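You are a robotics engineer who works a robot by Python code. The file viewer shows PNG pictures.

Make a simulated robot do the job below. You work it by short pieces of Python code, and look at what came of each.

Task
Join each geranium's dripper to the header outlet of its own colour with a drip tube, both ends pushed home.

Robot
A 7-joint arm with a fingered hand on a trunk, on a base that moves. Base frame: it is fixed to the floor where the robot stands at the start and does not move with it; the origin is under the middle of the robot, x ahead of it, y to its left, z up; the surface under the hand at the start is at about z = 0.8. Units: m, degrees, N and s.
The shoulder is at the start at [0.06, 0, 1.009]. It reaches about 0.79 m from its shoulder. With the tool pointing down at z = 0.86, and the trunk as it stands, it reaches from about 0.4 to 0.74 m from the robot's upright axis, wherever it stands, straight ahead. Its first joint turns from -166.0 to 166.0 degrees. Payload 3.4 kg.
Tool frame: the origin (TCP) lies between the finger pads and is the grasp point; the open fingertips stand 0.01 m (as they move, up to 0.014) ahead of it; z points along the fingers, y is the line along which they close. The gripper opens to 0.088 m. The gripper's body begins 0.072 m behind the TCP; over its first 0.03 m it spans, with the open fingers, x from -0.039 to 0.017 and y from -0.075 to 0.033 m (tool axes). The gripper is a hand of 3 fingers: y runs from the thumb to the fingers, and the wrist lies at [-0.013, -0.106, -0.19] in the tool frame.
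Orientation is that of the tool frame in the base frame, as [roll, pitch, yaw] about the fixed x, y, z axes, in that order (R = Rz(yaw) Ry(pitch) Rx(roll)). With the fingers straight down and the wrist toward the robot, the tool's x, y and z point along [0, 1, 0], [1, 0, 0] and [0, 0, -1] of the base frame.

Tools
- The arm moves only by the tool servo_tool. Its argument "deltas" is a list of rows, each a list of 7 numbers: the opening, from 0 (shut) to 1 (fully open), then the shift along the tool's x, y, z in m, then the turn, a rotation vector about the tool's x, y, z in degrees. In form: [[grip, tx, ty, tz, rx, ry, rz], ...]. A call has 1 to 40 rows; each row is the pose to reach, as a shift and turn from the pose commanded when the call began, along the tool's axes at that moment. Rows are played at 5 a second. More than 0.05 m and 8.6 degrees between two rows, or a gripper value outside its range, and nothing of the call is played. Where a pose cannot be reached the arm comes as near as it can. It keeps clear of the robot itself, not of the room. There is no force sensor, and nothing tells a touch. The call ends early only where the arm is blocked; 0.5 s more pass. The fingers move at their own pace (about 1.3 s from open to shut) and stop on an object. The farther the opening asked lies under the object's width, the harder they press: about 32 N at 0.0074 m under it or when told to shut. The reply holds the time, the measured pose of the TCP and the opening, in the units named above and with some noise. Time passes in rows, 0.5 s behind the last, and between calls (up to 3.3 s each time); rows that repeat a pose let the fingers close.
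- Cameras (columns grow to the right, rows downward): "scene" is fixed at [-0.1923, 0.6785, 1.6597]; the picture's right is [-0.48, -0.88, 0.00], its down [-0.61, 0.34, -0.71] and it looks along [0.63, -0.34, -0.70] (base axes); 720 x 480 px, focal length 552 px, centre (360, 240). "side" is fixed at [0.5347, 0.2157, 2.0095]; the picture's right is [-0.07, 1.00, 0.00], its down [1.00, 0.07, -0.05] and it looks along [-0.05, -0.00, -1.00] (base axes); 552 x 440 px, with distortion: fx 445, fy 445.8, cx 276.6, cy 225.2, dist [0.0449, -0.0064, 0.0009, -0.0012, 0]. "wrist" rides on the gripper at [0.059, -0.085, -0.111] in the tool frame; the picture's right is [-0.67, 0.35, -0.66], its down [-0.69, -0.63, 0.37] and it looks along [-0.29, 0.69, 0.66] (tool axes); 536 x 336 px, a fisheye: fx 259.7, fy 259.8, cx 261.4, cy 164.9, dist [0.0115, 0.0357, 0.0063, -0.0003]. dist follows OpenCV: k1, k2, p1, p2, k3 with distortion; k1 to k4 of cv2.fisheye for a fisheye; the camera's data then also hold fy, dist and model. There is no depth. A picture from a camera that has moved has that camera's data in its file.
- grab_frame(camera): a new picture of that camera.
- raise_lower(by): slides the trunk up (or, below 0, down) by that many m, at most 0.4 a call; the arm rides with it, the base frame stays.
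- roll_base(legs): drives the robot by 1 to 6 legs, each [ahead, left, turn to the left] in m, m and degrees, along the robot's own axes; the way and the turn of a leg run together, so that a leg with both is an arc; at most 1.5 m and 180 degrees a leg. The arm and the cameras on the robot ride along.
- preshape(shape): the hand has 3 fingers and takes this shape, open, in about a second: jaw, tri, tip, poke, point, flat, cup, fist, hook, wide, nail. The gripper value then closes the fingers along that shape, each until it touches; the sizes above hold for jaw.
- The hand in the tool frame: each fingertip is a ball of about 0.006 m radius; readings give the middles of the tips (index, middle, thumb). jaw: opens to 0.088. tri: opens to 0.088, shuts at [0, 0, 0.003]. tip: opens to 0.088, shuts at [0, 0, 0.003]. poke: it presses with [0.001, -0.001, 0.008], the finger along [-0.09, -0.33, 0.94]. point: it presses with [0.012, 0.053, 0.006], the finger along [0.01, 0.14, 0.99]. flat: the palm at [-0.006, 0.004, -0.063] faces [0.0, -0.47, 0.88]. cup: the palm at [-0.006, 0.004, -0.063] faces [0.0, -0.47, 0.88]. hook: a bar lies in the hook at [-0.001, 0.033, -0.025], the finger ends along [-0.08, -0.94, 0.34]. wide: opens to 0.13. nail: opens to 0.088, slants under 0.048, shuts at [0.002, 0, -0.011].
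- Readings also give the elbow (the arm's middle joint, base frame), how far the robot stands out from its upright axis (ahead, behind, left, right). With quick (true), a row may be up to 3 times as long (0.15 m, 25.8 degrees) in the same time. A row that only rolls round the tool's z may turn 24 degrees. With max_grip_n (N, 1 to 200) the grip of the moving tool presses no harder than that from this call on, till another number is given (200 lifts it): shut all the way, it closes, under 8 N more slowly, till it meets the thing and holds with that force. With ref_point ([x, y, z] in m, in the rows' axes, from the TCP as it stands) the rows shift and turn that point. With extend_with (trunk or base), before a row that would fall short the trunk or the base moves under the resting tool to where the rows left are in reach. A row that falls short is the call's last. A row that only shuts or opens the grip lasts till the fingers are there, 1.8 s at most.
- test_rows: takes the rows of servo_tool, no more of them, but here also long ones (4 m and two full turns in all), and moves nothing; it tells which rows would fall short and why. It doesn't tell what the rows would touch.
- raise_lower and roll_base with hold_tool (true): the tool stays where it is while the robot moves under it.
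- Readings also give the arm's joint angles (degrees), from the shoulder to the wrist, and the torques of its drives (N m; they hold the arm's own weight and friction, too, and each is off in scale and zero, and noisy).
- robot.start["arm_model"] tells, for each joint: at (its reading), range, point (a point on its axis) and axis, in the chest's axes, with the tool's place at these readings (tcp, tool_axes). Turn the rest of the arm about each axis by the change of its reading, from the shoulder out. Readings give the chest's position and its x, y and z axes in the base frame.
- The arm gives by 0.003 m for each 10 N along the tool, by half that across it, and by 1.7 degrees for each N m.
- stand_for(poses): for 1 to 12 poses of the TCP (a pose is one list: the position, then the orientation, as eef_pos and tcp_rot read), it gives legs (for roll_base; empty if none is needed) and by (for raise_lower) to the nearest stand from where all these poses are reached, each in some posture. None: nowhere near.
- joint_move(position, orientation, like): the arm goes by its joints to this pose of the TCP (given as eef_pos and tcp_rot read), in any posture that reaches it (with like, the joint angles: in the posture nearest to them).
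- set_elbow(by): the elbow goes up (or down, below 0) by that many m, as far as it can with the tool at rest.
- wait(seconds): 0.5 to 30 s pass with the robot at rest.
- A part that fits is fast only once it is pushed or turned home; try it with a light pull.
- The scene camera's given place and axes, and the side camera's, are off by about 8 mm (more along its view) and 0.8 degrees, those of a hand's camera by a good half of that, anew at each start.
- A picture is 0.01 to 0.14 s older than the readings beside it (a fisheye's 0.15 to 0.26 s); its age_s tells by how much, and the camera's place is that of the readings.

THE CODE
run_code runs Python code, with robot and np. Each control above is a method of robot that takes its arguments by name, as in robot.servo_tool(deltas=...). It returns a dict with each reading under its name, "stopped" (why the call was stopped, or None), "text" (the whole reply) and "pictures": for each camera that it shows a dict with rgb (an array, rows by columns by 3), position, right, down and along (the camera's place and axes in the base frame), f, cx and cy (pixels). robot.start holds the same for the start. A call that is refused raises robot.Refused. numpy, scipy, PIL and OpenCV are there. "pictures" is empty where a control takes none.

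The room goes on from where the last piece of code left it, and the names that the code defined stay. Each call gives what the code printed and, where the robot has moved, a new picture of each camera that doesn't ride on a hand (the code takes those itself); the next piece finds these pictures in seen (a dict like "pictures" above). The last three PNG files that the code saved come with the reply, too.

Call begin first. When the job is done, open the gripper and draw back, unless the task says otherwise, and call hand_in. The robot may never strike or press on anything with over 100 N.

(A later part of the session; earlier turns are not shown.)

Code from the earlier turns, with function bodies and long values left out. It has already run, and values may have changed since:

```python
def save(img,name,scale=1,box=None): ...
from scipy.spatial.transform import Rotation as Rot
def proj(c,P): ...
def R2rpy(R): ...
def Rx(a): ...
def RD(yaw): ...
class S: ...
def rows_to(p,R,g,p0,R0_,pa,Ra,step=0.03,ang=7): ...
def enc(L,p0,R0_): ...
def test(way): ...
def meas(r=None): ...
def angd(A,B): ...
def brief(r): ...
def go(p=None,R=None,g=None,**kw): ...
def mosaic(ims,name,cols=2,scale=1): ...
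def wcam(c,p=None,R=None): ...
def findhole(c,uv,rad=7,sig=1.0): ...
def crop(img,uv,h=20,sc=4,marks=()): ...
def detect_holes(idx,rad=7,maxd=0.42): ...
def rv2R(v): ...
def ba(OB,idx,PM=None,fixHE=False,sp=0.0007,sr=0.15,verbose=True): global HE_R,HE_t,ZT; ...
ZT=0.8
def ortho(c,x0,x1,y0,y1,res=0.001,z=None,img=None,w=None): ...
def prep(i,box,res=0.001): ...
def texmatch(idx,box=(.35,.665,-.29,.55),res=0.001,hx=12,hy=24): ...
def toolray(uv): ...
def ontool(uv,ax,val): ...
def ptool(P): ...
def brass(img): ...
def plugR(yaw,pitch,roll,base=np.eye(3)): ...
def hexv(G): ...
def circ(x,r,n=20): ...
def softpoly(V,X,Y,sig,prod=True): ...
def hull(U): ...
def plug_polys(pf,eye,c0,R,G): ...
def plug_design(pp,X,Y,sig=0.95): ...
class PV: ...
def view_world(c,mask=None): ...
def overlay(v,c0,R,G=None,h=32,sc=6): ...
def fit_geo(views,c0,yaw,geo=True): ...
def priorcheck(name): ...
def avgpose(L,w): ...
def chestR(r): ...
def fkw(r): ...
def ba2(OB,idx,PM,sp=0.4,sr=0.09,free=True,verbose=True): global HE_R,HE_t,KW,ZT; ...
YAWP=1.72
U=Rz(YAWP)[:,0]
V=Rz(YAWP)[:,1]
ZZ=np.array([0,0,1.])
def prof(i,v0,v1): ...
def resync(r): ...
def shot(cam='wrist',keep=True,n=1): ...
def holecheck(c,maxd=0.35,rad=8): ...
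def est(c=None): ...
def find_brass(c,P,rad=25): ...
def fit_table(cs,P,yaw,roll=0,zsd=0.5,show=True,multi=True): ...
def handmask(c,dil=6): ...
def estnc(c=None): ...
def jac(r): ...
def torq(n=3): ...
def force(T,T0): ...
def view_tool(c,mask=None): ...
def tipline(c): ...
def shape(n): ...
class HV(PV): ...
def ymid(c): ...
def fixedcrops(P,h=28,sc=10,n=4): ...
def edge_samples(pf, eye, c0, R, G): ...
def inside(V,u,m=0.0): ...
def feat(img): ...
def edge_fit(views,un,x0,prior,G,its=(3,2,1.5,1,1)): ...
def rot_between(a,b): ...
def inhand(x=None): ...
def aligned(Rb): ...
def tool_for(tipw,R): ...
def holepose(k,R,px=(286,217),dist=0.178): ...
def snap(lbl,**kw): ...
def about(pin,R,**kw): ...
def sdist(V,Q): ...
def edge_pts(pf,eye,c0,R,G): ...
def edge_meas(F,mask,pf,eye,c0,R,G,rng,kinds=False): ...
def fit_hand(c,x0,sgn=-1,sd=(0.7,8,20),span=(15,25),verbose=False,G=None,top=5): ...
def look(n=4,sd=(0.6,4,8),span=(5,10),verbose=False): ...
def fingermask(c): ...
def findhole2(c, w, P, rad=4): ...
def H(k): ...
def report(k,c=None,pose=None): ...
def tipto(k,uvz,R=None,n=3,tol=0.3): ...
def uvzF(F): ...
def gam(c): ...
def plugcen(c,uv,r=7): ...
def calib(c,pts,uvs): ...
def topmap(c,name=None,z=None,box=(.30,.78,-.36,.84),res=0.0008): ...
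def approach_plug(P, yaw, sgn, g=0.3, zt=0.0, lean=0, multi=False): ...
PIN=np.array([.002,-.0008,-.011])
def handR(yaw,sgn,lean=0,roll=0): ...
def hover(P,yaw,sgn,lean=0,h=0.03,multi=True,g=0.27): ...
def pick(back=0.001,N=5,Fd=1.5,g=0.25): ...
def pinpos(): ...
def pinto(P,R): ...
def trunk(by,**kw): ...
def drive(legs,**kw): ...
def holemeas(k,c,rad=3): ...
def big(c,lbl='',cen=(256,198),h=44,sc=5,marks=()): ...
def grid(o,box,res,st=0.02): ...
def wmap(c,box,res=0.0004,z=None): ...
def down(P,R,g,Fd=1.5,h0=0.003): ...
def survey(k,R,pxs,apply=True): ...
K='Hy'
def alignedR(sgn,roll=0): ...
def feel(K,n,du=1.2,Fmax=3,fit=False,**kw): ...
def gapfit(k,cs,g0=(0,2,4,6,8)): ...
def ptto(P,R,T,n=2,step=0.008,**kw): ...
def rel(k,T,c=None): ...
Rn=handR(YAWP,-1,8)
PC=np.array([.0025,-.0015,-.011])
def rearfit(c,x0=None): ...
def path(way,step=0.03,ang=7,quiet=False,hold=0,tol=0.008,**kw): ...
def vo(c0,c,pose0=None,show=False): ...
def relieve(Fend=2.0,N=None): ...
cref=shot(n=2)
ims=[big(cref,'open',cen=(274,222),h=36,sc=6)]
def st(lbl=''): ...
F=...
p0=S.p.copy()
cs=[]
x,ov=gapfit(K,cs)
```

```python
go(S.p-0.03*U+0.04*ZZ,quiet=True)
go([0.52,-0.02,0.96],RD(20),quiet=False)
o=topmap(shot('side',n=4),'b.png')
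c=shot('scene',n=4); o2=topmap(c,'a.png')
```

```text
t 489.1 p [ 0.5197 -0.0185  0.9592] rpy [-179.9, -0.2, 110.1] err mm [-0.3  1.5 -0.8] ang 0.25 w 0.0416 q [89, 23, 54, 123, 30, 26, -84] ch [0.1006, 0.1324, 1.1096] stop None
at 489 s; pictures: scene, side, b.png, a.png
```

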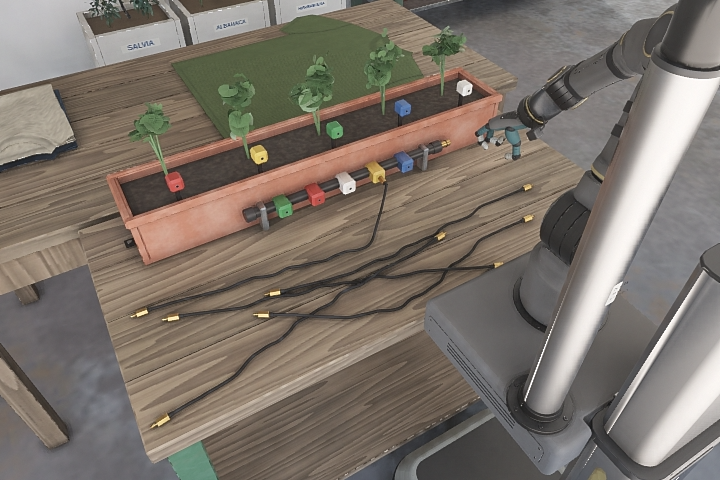

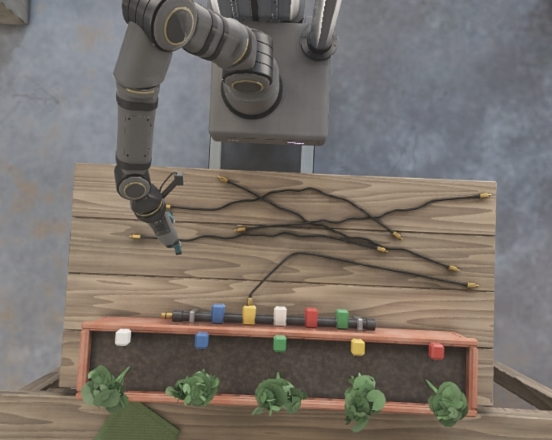

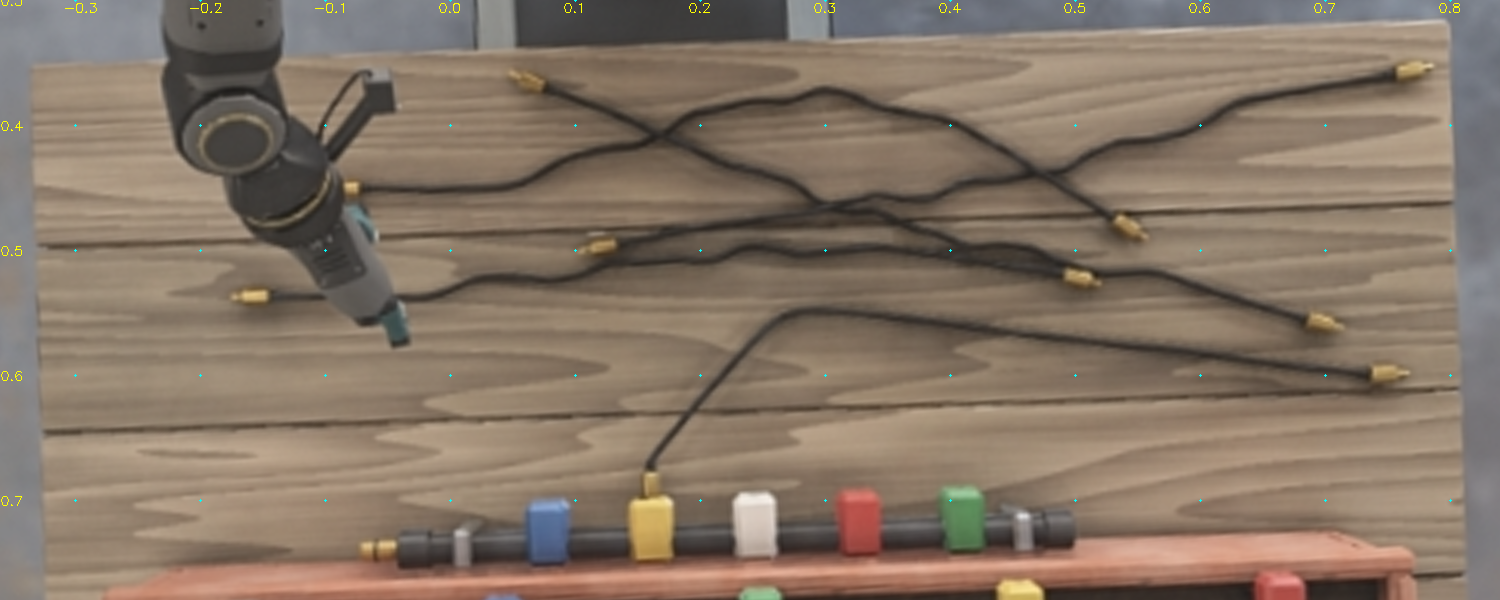

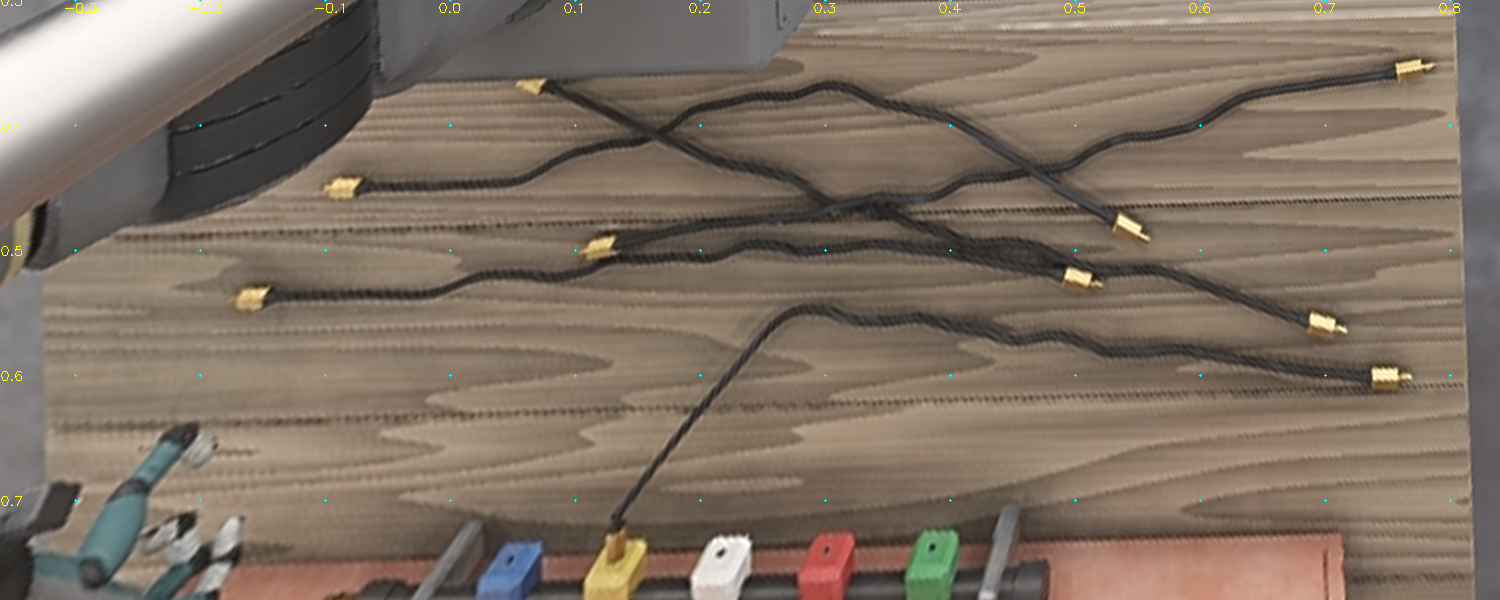

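```python
K='Hb'; SV=[((278,222),.175),((280,215),.19),((290,305),.165)]
go(holepose(K,Rn,*SV[1])+[-0.03,0,0.03],Rn,0.4,quiet=True)
fr=survey(K,Rn,SV)
go(S.p-0.05*U+0.02*ZZ,quiet=True)
go([0.54,-0.14,0.88],handR(-89,-1,8),quiet=True)
im,c=hover((0.537,-0.155),-89,-1,8)
mosaic(fr+[im],'a.png',4); save(gam(c),'b.png')
```

```text
Hb off u,v,z [0.4 0.1 0.4] in plane [-0.4  0.9] con 0.68 tcp [0.671  0.0657 0.857 ] [  42.   73.   44.   58.   -5.   65. -113.]
Hb off u,v,z [0.3 0.  0.3] in plane [-0.3  0.7] con 0.66 tcp [0.6655 0.0528 0.8643] [  44.   72.   44.   59.   -5.   66. -114.]
Hb off u,v,z [ 0.4 -0.1  0.5] in plane [-0.3  0.8] con 0.7 tcp [0.6437 0.1122 0.8465] [  44.   68.   44.   75.   -4.   53. -111.]
OFF [ 0.3 -0.1  0.5]
plug [ 0.5339 -0.1568  0.8065] yaw -86.7 pitch 3.3 roll -2.3 cost 0.0361
at 502 s; pictures: scene, side, a.png, b.png
```

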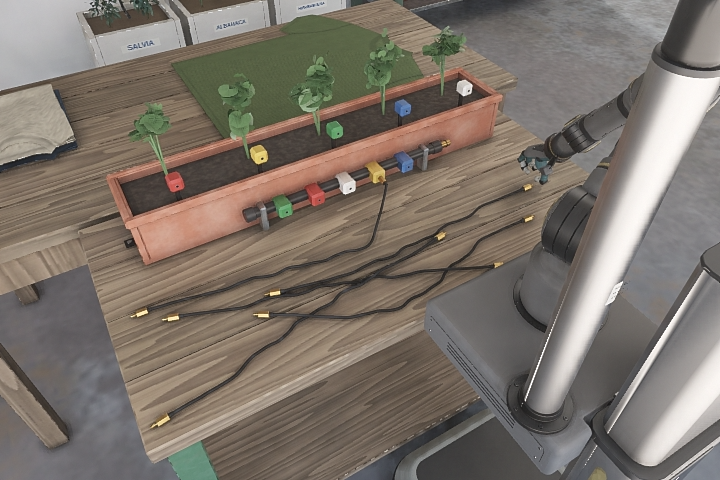

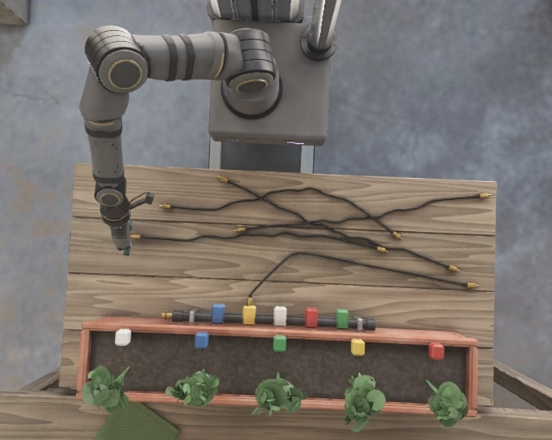

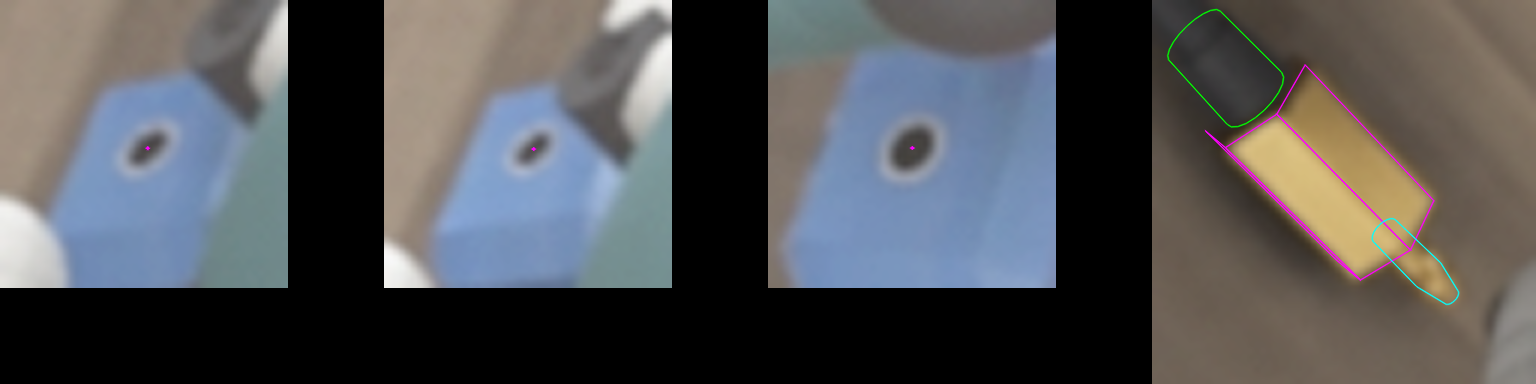

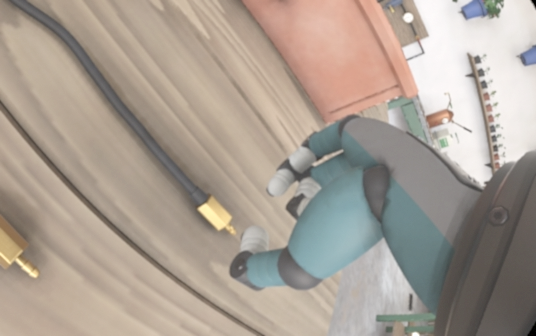

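```python
def carry(pts,sgn=None,lean=None,step=0.02):
    sgn=sgn or S.sgn; lean=S.lean if lean is None else lean
    way=[]
    for x,y,z,yw in pts:
        R=handR(yw,sgn,lean); way.append((np.array([x,y,z])-R@PIN,R))
    path(way,step=step,ang=6,quiet=True)
im0=pick(back=0.003)
h=H(K)
carry([(0.555,-0.145,0.835,-80),(0.61,-0.07,0.85,-45),(0.635,0.03,0.853,-10),(h[0]-0.045,h[1]-0.001,h[2],YAWP)])
go(hold=2,quiet=True); c,im1=look(span=(10,15),sd=(0.6,6,12)); report(K)
mosaic([im0,im1],'a.png',2); save(gam(c),'b.png')
```

```text
down: pinch height mm 6.5 F [2.4 0.  2.2] xy err [1.4 0.9]
in hand [  0.1  -1.7 -10.1   0.5  -6.9  15.5] tip [-21.7  -1.9  -7.4] +- [0.1 0.1 0.1] px [286.8 237.2] score 21.2
width 0.0088
in hand [-0.5 -1.7 -9.  -4.   5.2  8.7] tip [-22.4  -0.2 -11. ] +- [0. 0. 0.] px [292.9 234.4] score 24.1
tip-hole u,v,z mm [-21.4   2.6  -0.1] axis yaw 4.1 up 13.1
at 517 s; pictures: scene, side, a.png, b.png
```

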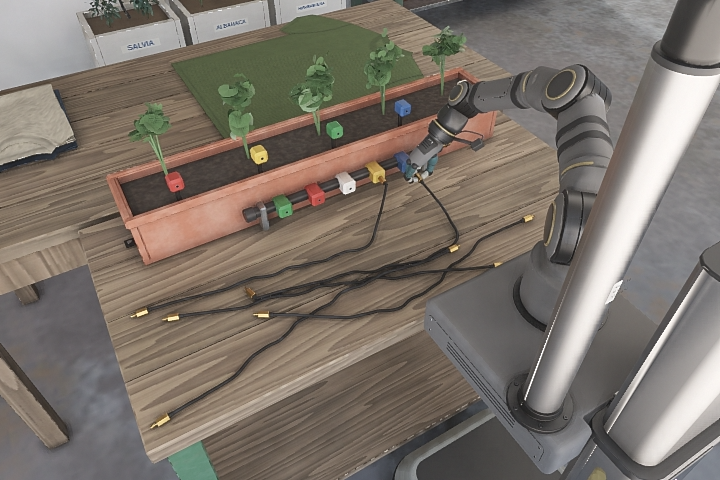

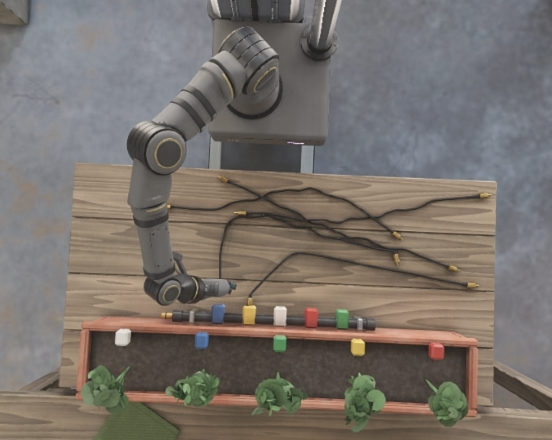

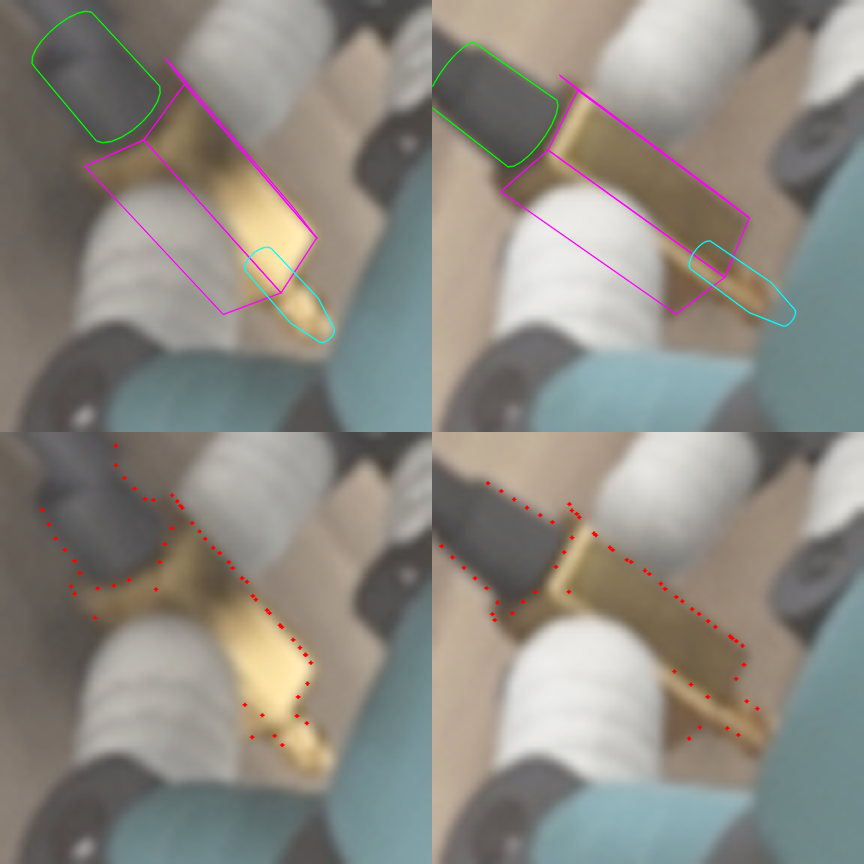

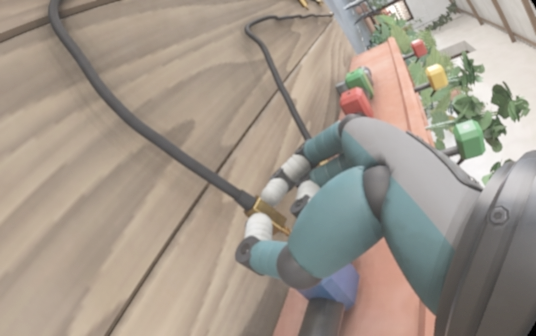

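```python
R=alignedR(-1); print(np.round(R2rpy(R),1)); print(test([(tool_for(H(K)+0.008*U,R),R)])[:300])
go(tool_for(H(K)-0.012*U,R),R,step=0.008,ang=4,hold=2,quiet=True); c,im0=look(span=(5,10)); report(K)
tipto(K,(-6,0,0),alignedR(-1),n=1); c,im1=look(); report(K); uv,X=holemeas(K,c)
mosaic([im0,im1,big(c,cen=(284,228),h=36,sc=6,marks=[(uv,(255,0,255)),(proj(wcam(c),H(K)),(0,255,0))])],'a.png',3)
```

```text
[-179.8   -5.2  177.7]
every row is in reach
fingertips at the last pose, as now bent (base frame): [[0.679, 0.093, 0.852], [0.691, 0.082, 0.886], [0.679, 0.072, 0.853]]
in hand [-0.8 -1.7 -7.9 -1.6 10.8 36.4] tip [-22.4  -1.  -12. ] +- [0.2 0.1 0.4] px [293.7 235.2] score 22.7
tip-hole u,v,z mm [-11.    1.7  -2. ] axis yaw -2.0 up 5.7
in hand [-1.1 -1.5 -8.3 -0.9 17.7 33.1] tip [-22.1  -1.2 -15. ] +- [0.  0.1 0.1] px [297.1 234.1] score 22.1
tip-hole u,v,z mm [-8.2 -0.9  2.7] axis yaw -0.7 up 7.5
Hb hole seen minus model v,z mm [-6.76  2.82] contrast 0.03 r 1.9
at 523 s; pictures: scene, side, a.png
```

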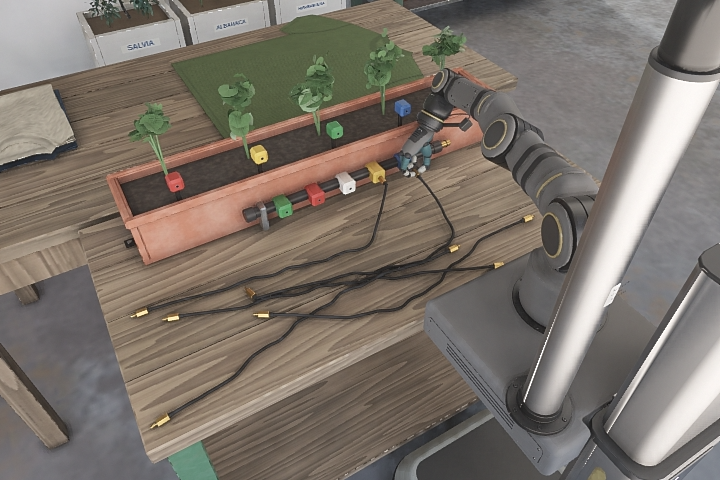

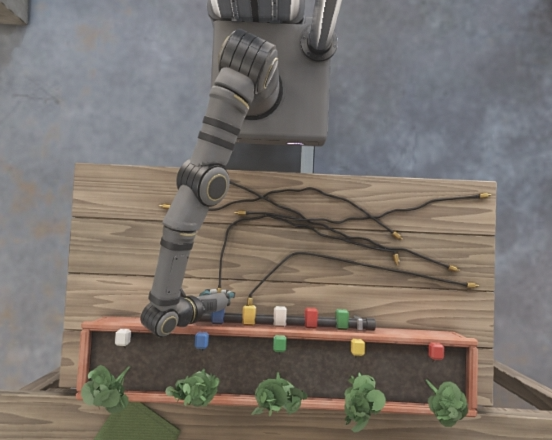

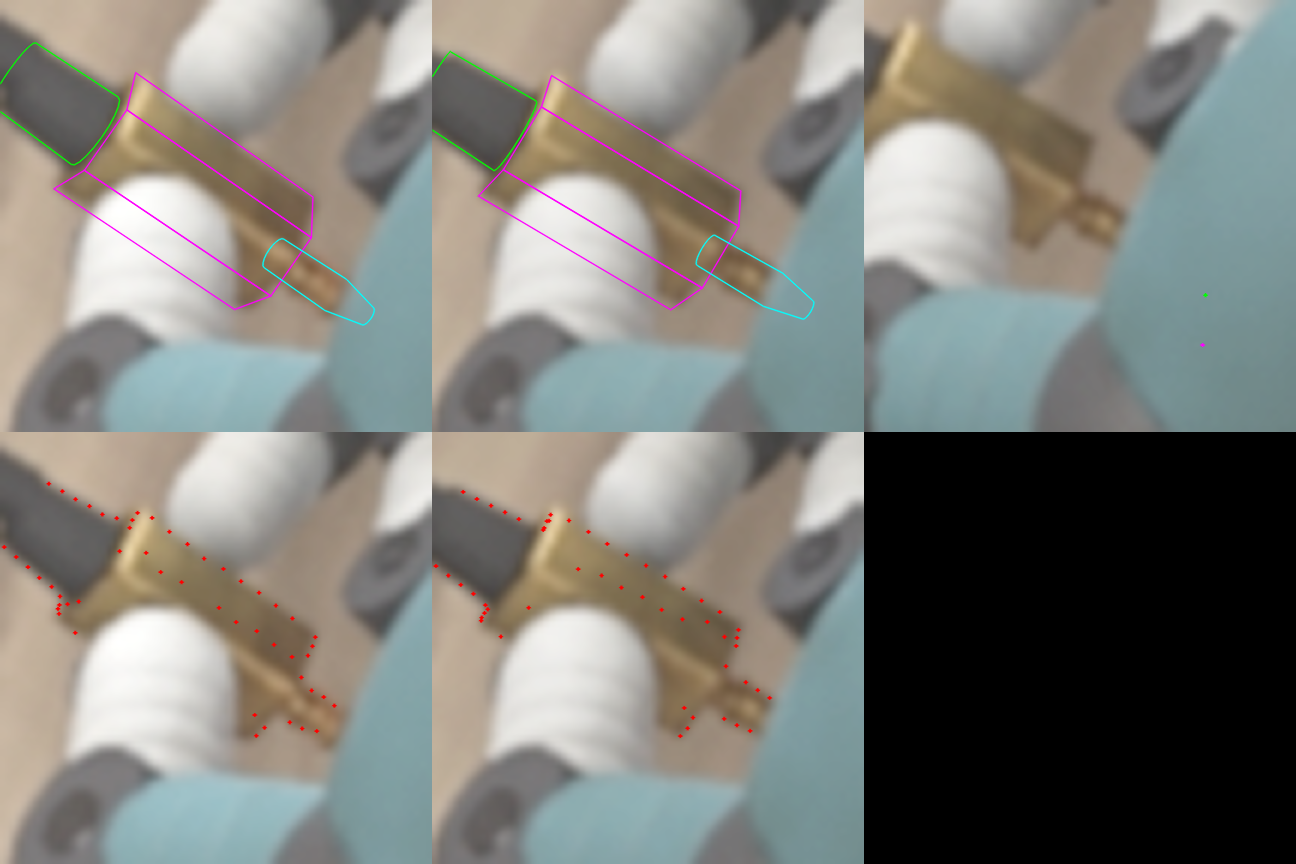

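```python
tipto(K,(-4,0,-0.8),n=1); c,im1=look(); report(K)
S.T0=np.array(S.last['joint torques'])
o=report(K); go(S.p-(o[1]*V+(o[2]+0.3)*ZZ)*1e-3+0.002*U,quiet=True); S.T0=(S.T0+np.array(S.last['joint torques']))/2
fr=feel(K,5,du=1.3,Fmax=2.5,fit=True)
mosaic([im1]+fr,'a.png',3)
```

```text
!! t: 523.8
eef_pos: [0.6616, 0.0852, 0.8393]
tcp_rot: [-179.5, -10.5, 179.9]
width: 0.008
shape: nail
fingertips: [[0.0029, 0.0073, -0.0108], [-0.0074, -0.0026, -0.0458], [0.0025, -0.0137, -0.0116]]
joint angles: [22.0, 92.3, 37.0, 14.4, -4.6, 93.9, -101.1]
joint torques: [0.16, -13.98, 1.55, -4.13, 0.45, 0.3, -0.02]
elbow: [0.4117, 0.0593, 1.0717]
out of reach, approached as far as the arm can: row 1 (row 1: the arm is stretched; short by 0.006 m and 0.0 degrees)
joints allow a turn about the tool's z of: [0.0, 0.0]
trunk travel left (down, up): [-0.582, 0.008]
robot x, y, heading: [0.1018, 0.1
t 523.8 p [0.6616 0.0852 0.8393] rpy [-179.5, -10.5, 179.9] err mm [-8.2  3.7 -2.4] ang 0.47 w 0.008 q [22, 92, 37, 14, -5, 94, -101] ch [0.1019, 0.1327, 1.1084] stop None
Traceback (most recent call last):
  File "code84", line 1, in <module>
    tipto(K,(-4,0,-0.8),n=1); c,im1=look(); report(K)
    ~~~~~^^^^^^^^^^^^^^^^^^^
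  File "code41", line 13, in tipto
    go(S.p+e*0.7,hold=1,quiet=True)
    ~~^^^^^^^^^^^^^^^^^^^^^^^^^^^^^
  File "code4", line 24, in go
    def go(p=None,R=None,g=None,**kw): return path([(p,R,g)],**kw)
                                              ~~~~^^^^^^^^^^^^^^^^
  File "code73", line 17, in path
    raise RuntimeError('move short')
RuntimeError: move short
at 524 s; pictures: scene, side
```

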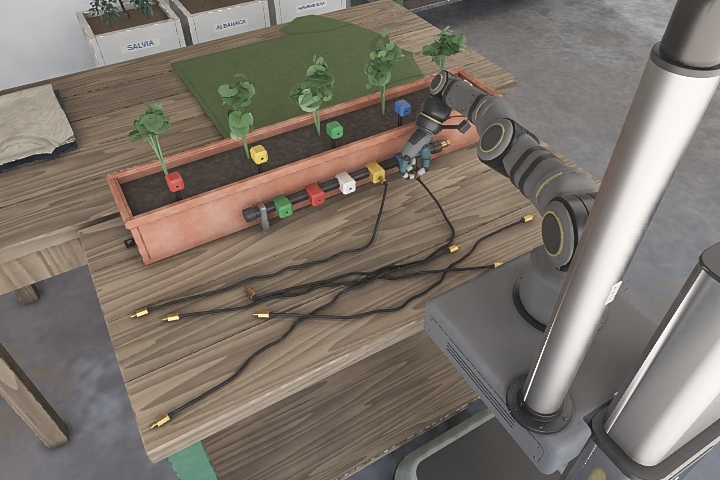

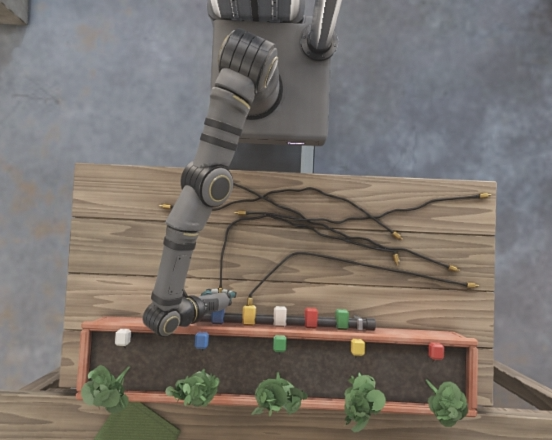

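```python
resync(S.last); print(S.p)
R=handR(YAWP,-1,-2)
P=pinpos(); print(P)
go(H(K)-0.034*U-0.003*ZZ-R@PIN,R,step=0.008,ang=4,hold=2,quiet=False); c,im0=look(span=(5,10)); report(K)
go(hold=4,quiet=True); c,im1=look(span=(5,10)); report(K)
mosaic([im0,im1],'a.png',3); save(gam(c),'b.png',2)
```

```text
[0.6623 0.0856 0.8382]
[0.6623 0.0849 0.8494]
t 524.9 p [0.663  0.081  0.8374] rpy [179.8, -1.6, -178.5] err mm [ 0.2 -0.8 -0.1] ang 0.5 w 0.0066 q [34, 80, 39, 46, -5, 74, -108] ch [0.1011, 0.1322, 1.1138] stop None
in hand [-1.1 -1.6 -7.8 -1.9 21.7 12.4] tip [-21.5  -0.9 -15.9] +- [0.2 0.2 0.3] px [297.9 232.8] score 22.0
tip-hole u,v,z mm [-9.9 -0.3  2. ] axis yaw 1.7 up 20.1
in hand [-0.9 -1.6 -8.3 -2.7 22.5 12.2] tip [-21.2  -0.7 -16.7] +- [0.1 0.3 0.5] px [298.8 232. ] score 20.1
tip-hole u,v,z mm [-10.   -0.2   3.1] axis yaw 2.4 up 20.9
at 526 s; pictures: scene, side, a.png, b.png
```

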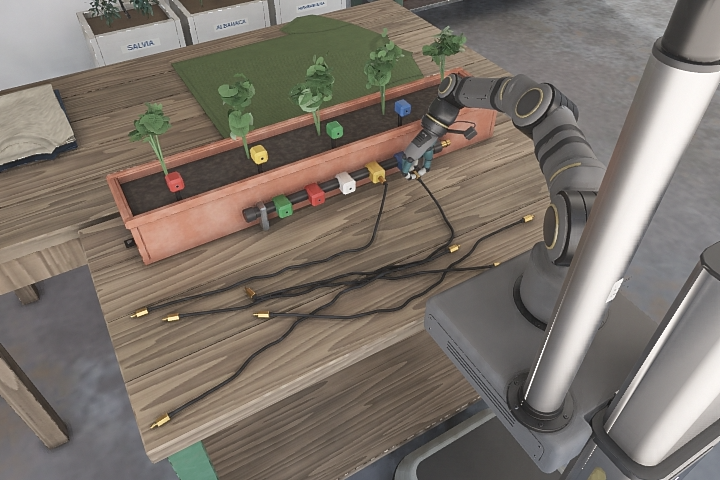

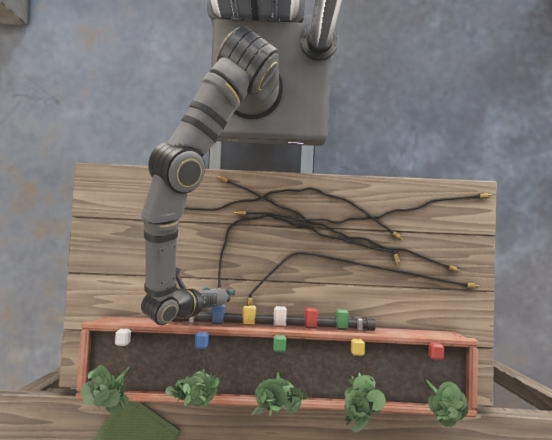

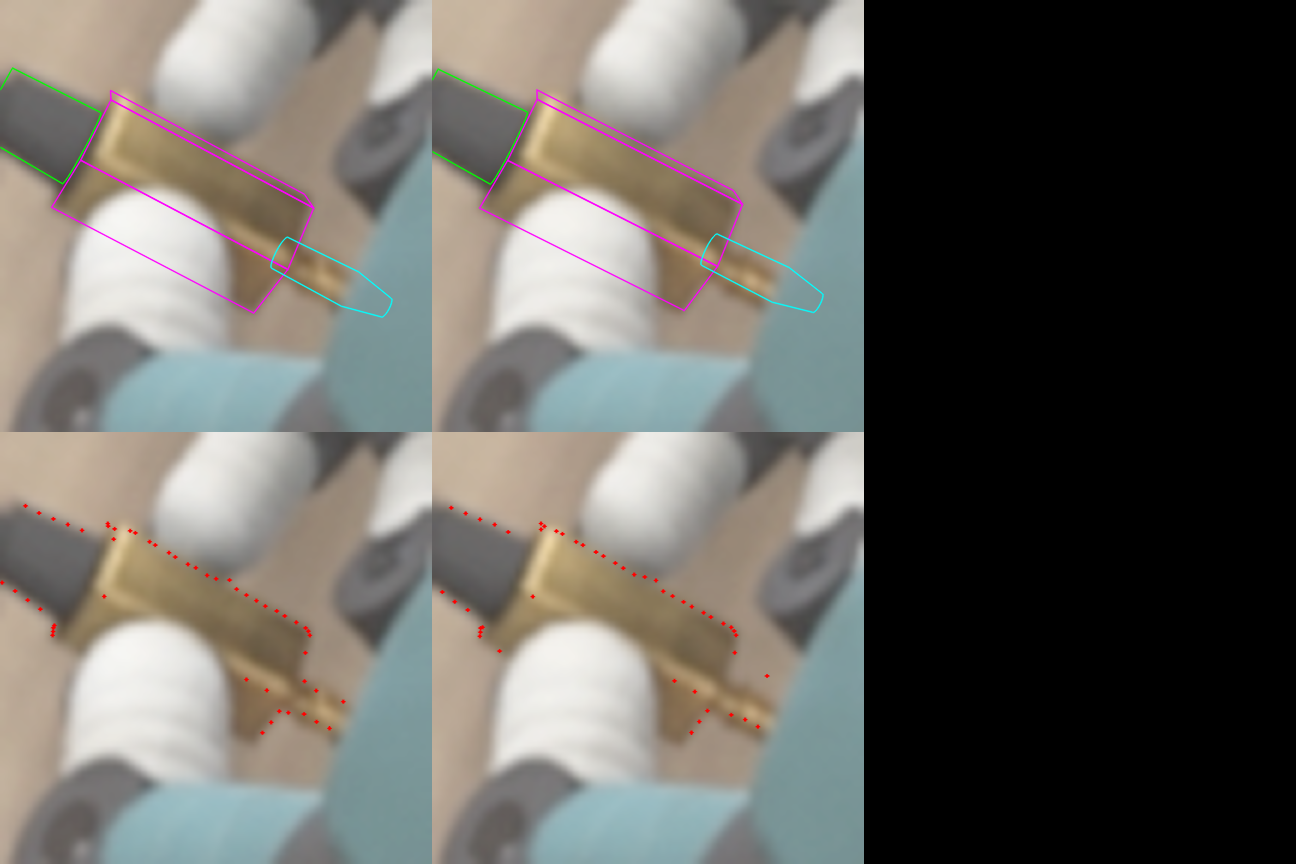

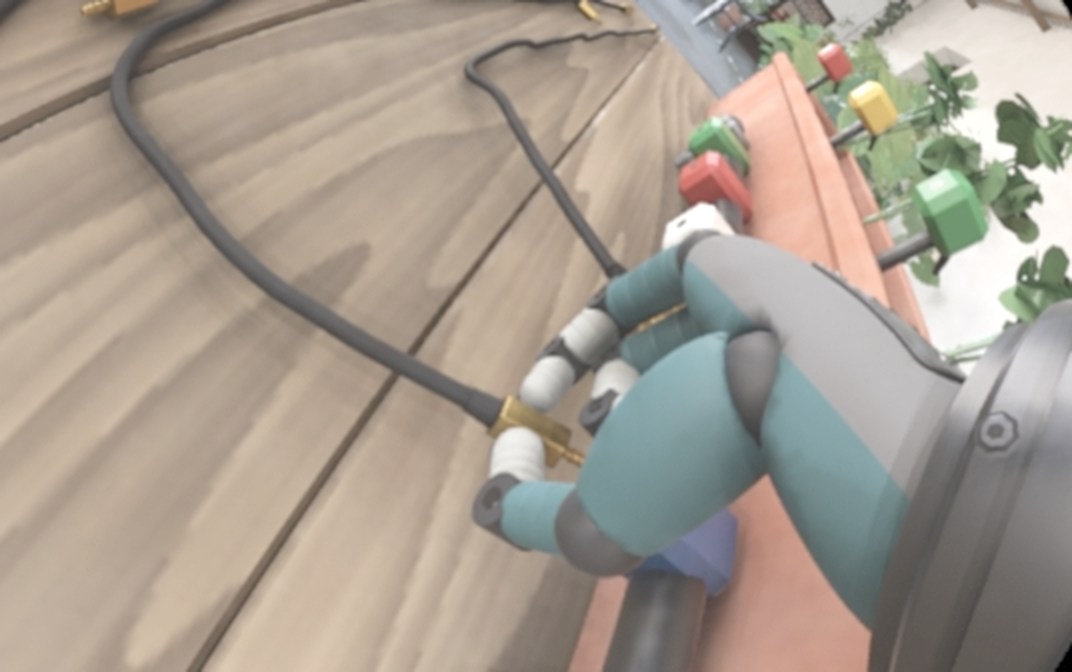

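```python
def putdown(P,yaw,lean=0,g=0.3,h=0.008):
    R=handR(yaw,S.sgn,lean); T=np.array([P[0],P[1],ZT+h])
    go(T+[0,0,.012]-R@PIN,R,step=0.015,ang=5,quiet=True); go(T-R@PIN,R,step=0.004,hold=1,quiet=True); go(g=g,hold=2,quiet=True); go(S.p+[0,0,.02],step=0.008,quiet=True)
go(S.p-0.02*U,quiet=True)
putdown((0.625,0.08),YAWP,0)
im,c=hover((0.628,0.08),YAWP,-1,20)
mosaic([im,gam(c)],'a.png',2)
```

```text
Traceback (most recent call last):
  File "code86", line 6, in <module>
    im,c=hover((0.628,0.08),YAWP,-1,20)
         ~~~~~^^^^^^^^^^^^^^^^^^^^^^^^^
  File "code47", line 7, in hover
    pc,py,pR,ims=fit_table([c],P,yaw,multi=multi); S.pc,S.py=pc,py
                 ~~~~~~~~~^^^^^^^^^^^^^^^^^^^^^^^
  File "code21", line 15, in fit_table
    P=np.array([P[0],P[1],ZT+GEO['w']/2]); c0=find_brass(cs[0],P)-0.002*Rz(yaw)[:,0]; vs=[view_world(c,handmask(c,0)) for c in cs]; best=None
                                              ~~~~~~~~~~^^^^^^^^^
  File "code21", line 12, in find_brass
    _,xx,yy=best; d=ray(w,np.c_[xx,yy]); Q=w['position']+d*((ZT+0.0056-w['position'][2])/d[:,2])[:,None]
    ^^^^^^^
TypeError: cannot unpack non-iterable NoneType object
at 533 s; pictures: scene, side
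```

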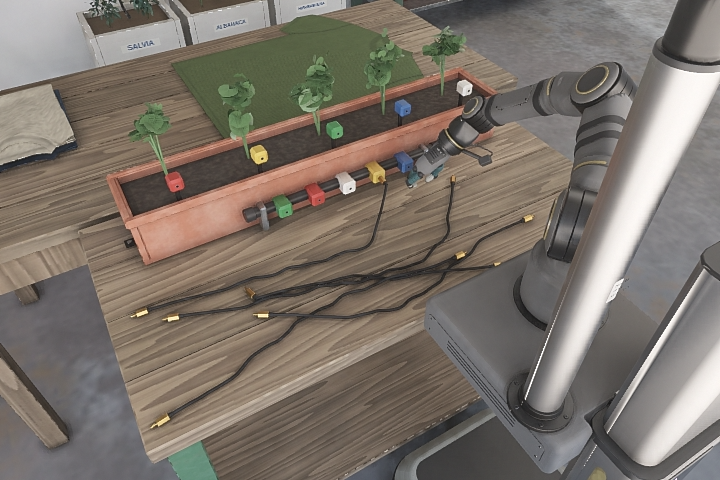

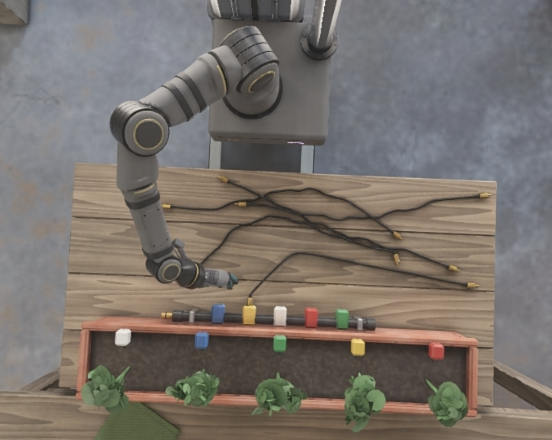

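```python
go(S.p+[0,0,.03],quiet=True)
c=shot('scene',n=4); o2=topmap(c,'a.png'); save(gam(shot(n=2)),'b.png',2)
```

```text
at 534 s; pictures: scene, side, a.png, b.png
```

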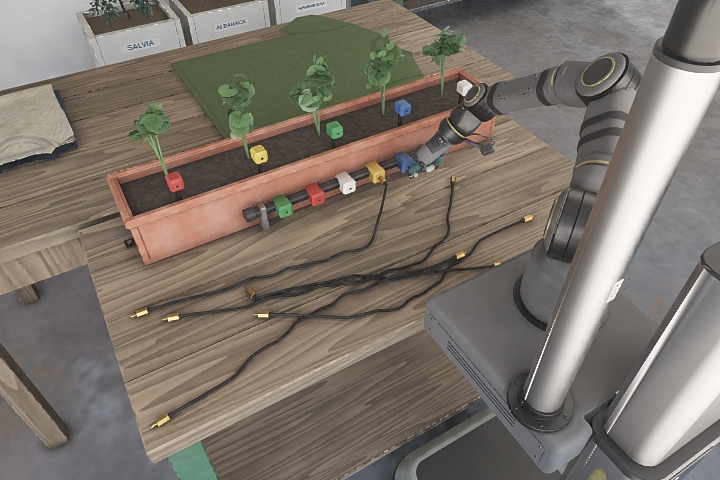

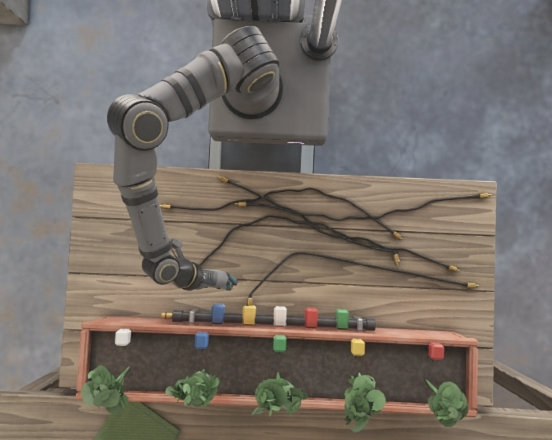

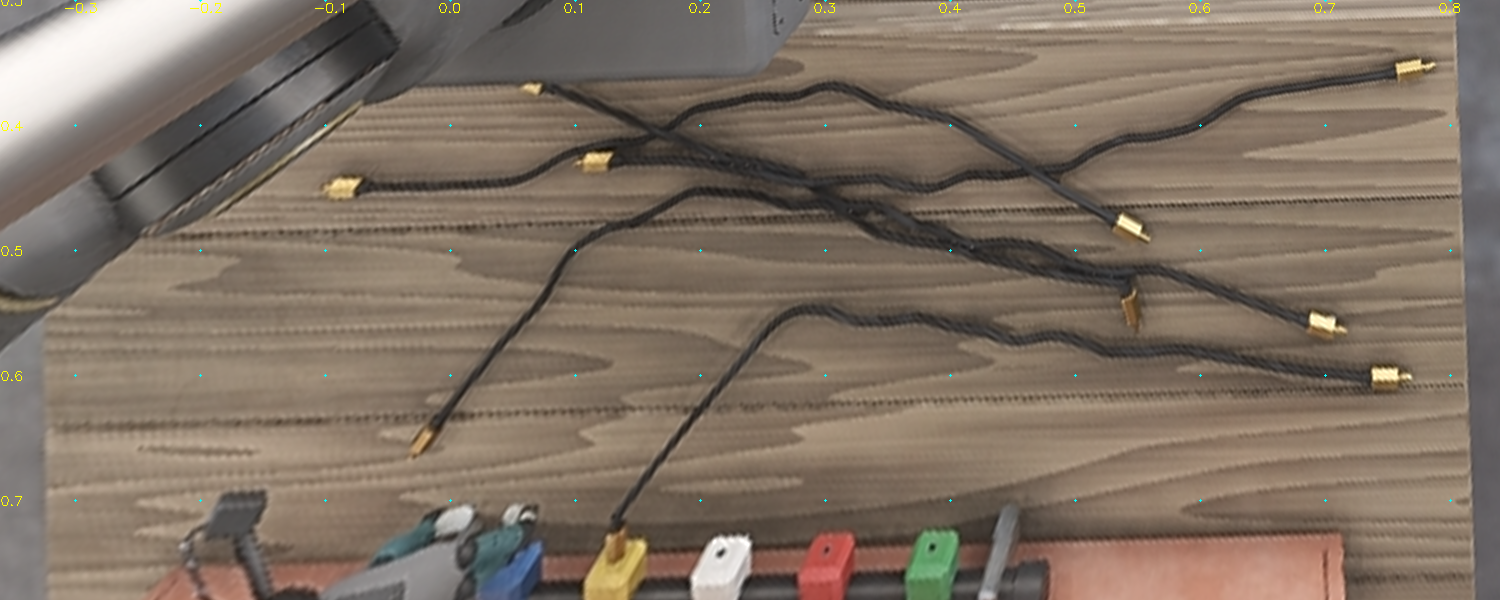

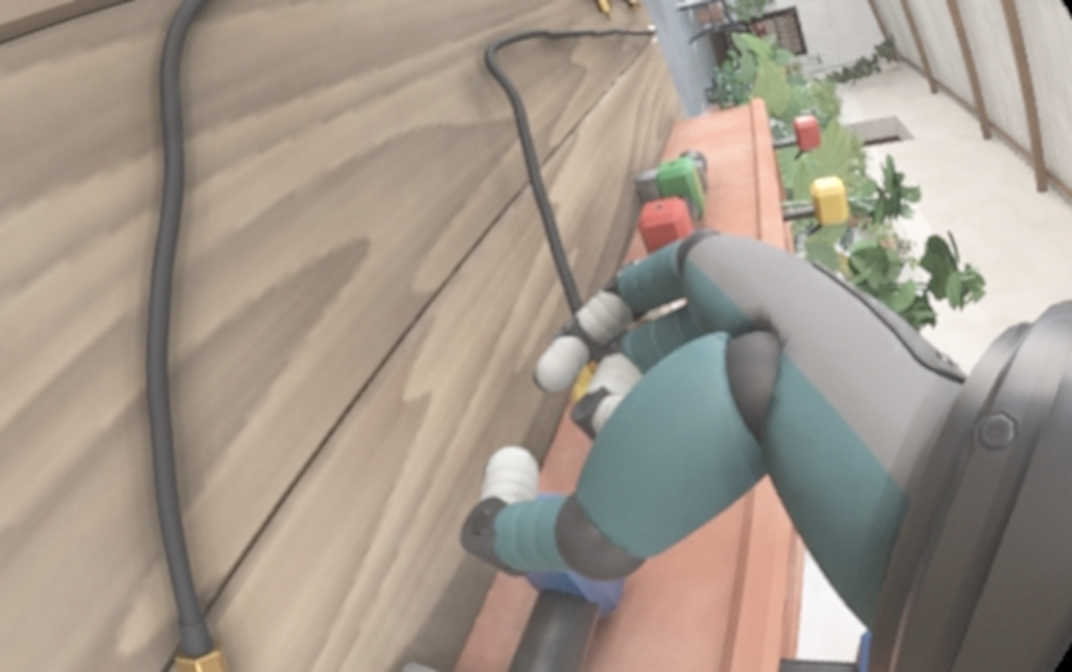

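```python
def leanof(R): 
    z=R[:,2]; return np.degrees(np.arctan2(z@U,-z[2]))
def approach(K,us=(-9,-5,-2.5,-0.7,1,2.5,4,5.5),minlean=-2,Fstop=2.2,roll=0,bias=(0,0),free=2):
    ims=[]; err=np.zeros(3); log=[]
    for i,u in enumerate(us):
        if u<-2:
            R=alignedR(S.sgn,roll); l=leanof(R)
            if l<minlean: R=Rot.from_rotvec(-V*np.radians(minlean-l)).as_matrix()@R
        else: R=S.R
        tgt=H(K)+(u*U+bias[0]*V+bias[1]*ZZ)*1e-3
        pc=tool_for(tgt,R); r=go(pc+err,R,step=0.012,ang=6,hold=1 if u<-2 else 0,quiet=True)
        if i==free-1: S.T0=np.array(r['joint torques'])
        if i==free: S.T0=(S.T0+np.array(r['joint torques']))/2
        F=force(np.array(r['joint torques']),S.T0) if i>=free-1 else np.zeros(3)
        c,im=look(n=3,span=(5,10) if i<1 else (5,5)); p,Rm=estnc(c)
        e=(pc+R@PIN)-(p+Rm@PIN)
        if u>-2: e=e-U*(e@U)
        err=err+0.6*e
        print(f't {r["t"]:.1f} lean {leanof(Rm):.1f} F',uvzF(F),end=' '); o=report(K,c)
        hp=proj(wcam(c,p,Rm),H(K)); ims.append(big(c,f'{o[0]:.1f} F{F@U:.1f}',cen=(280,224) if S.sgn<0 else (250,192),h=36,sc=5,marks=[(hp,(255,0,255))]))
        if F@U<-Fstop and u>-2: break
    S.im=im
    return ims
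go(S.p+[0,-0.08,0],quiet=True)
im,c=hover((0.651,-0.021),-35,-1,20)
save(im,'b.png')
```

```text
plug [ 0.645  -0.0175  0.8065] yaw -37.3 pitch 0.7 roll -9.7 cost 0.0314
plug [ 0.6439 -0.0155  0.8065] yaw -37.2 pitch -0.5 roll -12.2 cost 0.0355
at 538 s; pictures: scene, side, b.png
```

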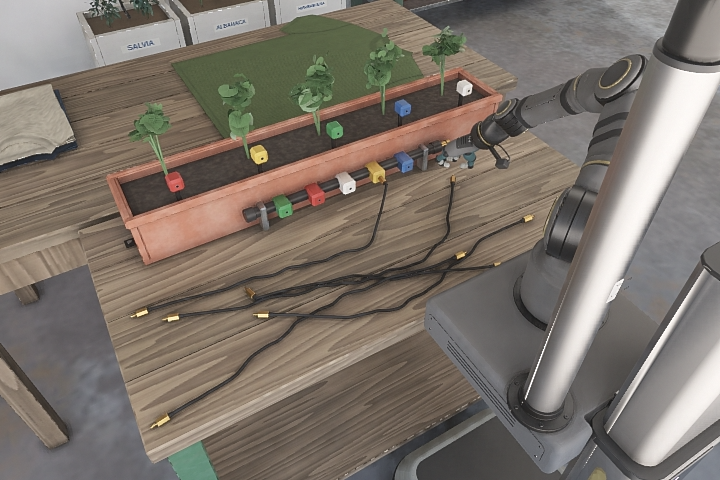

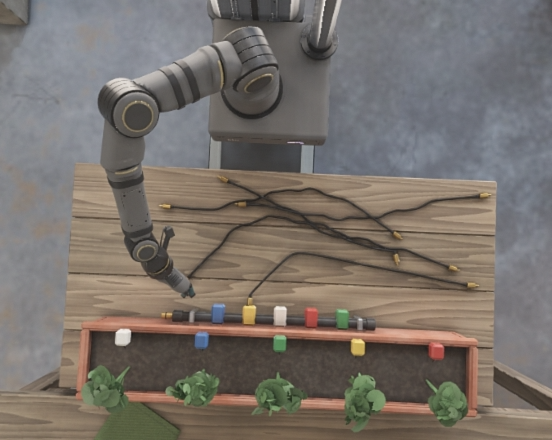

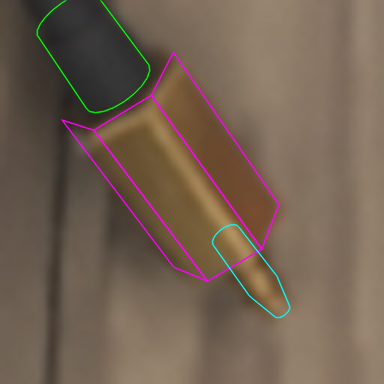

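```python
im0=pick(back=0.003)
h=H(K)
carry([(0.645,0.01,0.84,-22),(h[0]-0.045,h[1]-0.001,h[2],YAWP)],step=0.025)
c,im1=look(span=(10,15),sd=(0.6,6,12)); report(K)
fr=approach(K)
mosaic(fr,'a.png',4); mosaic([im0,im1,S.im],'b.png',3)
```

```text
down: pinch height mm 6.6 F [0.2 0.4 1.9] xy err [-0.1  0.3]
in hand [ -0.9  -1.6  -8.9  -1.7 -15.8   2.5] tip [-22.1  -1.   -2.9] +- [0.2 0.2 0.2] px [282.1 237.7] score 20.1
width 0.008
in hand [-1.4 -1.6 -8.2 -4.2 -0.9 39.4] tip [-23.4   0.   -7.8] +- [0.3 1.  1.3] px [290. 236.] score 19.3
tip-hole u,v,z mm [-22.5   0.7   5.6] axis yaw 4.3 up 18.9
in hand [-1.5 -1.5 -8.4 -2.7  8.5 47.7] tip [-23.2  -0.5 -11.7] +- [0.1 0.3 0.3] px [294.4 235.4] score 20.4
t 551.3 lean 1.3 F [0. 0. 0.] tip-hole u,v,z mm [-8.6 -1.9  3.7] axis yaw -1.6 up 9.8
in hand [-1.1 -1.5 -8.6 -3.8  8.7 -1.9] tip [-22.8  -0.1 -12. ] +- [0.1 0.3 0.1] px [294.6 234.4] score 20.0
t 552.0 lean -1.8 F [ 0.  0. -0.] tip-hole u,v,z mm [-6.3  0.4 -0.5] axis yaw 0.8 up 6.9
in hand [-1.  -1.5 -8.7 -4.5  8.4 56.8] tip [-22.7   0.2 -11.9] +- [0.2 0.4 0.2] px [294.5 233.9] score 20.5
t 552.6 lean -1.8 F [-0.3  0.1 -0.3] tip-hole u,v,z mm [-2.   0.7  1.2] axis yaw 0.5 up 6.6
in hand [-1.1 -1.6 -8.7 -3.9  8.9 58.5] tip [-22.8  -0.1 -12.1] +- [0.1 0.1 0.2] px [294.7 234.3] score 21.5
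t 553.2 lean -1.9 F [ 0.1 -0.1  0.4] tip-hole u,v,z mm [-0.5 -1.1  0.4] axis yaw -0.2 up 7.0
in hand [-1.7 -1.5 -8.3 -1.5 10.6 34.7] tip [-23.3  -0.9 -12.4] +- [0.1 0.  0.1] px [295.2 235.8] score 24.4
t 553.9 lean -1.7 F [-0.3  0.3  0.6] tip-hole u,v,z mm [ 2.3 -0.5  0.8] axis yaw -2.5 up 8.9
in hand [-1.8 -1.4 -8.1 -0.2 12.6 30.8] tip [-23.3  -1.3 -12.9] +- [0.  0.  0.1] px [295.8 236.2] score 23.3
t 554.5 lean -1.8 F [-0.6  0.6 -0.1] tip-hole u,v,z mm [ 2.7 -0.9  0.8] axis yaw -3.8 up 10.8
in hand [-1.5 -1.5 -8.3 -0.9 11.8 27.1] tip [-23.   -1.2 -12.8] +- [0.  0.1 0.2] px [295.3 235.7] score 24.8
t 555.0 lean -1.8 F [-1.7 -0.4  0.3] tip-hole u,v,z mm [ 3.1  0.2 -0.4] axis yaw -3.2 up 10.0
in hand [-0.3 -1.5 -8.1 -0.8 12.2 34.3] tip [-21.8  -1.2 -12.7] +- [0.2 0.4 0.6] px [293.9 234.5] score 23.8
t 555.8 lean -1.8 F [-2.6  0.8 -0.4] tip-hole u,v,z mm [ 3.7 -1.   0.5] axis yaw -3.2 up 10.4
at 556 s; pictures: scene, side, a.png, b.png
```

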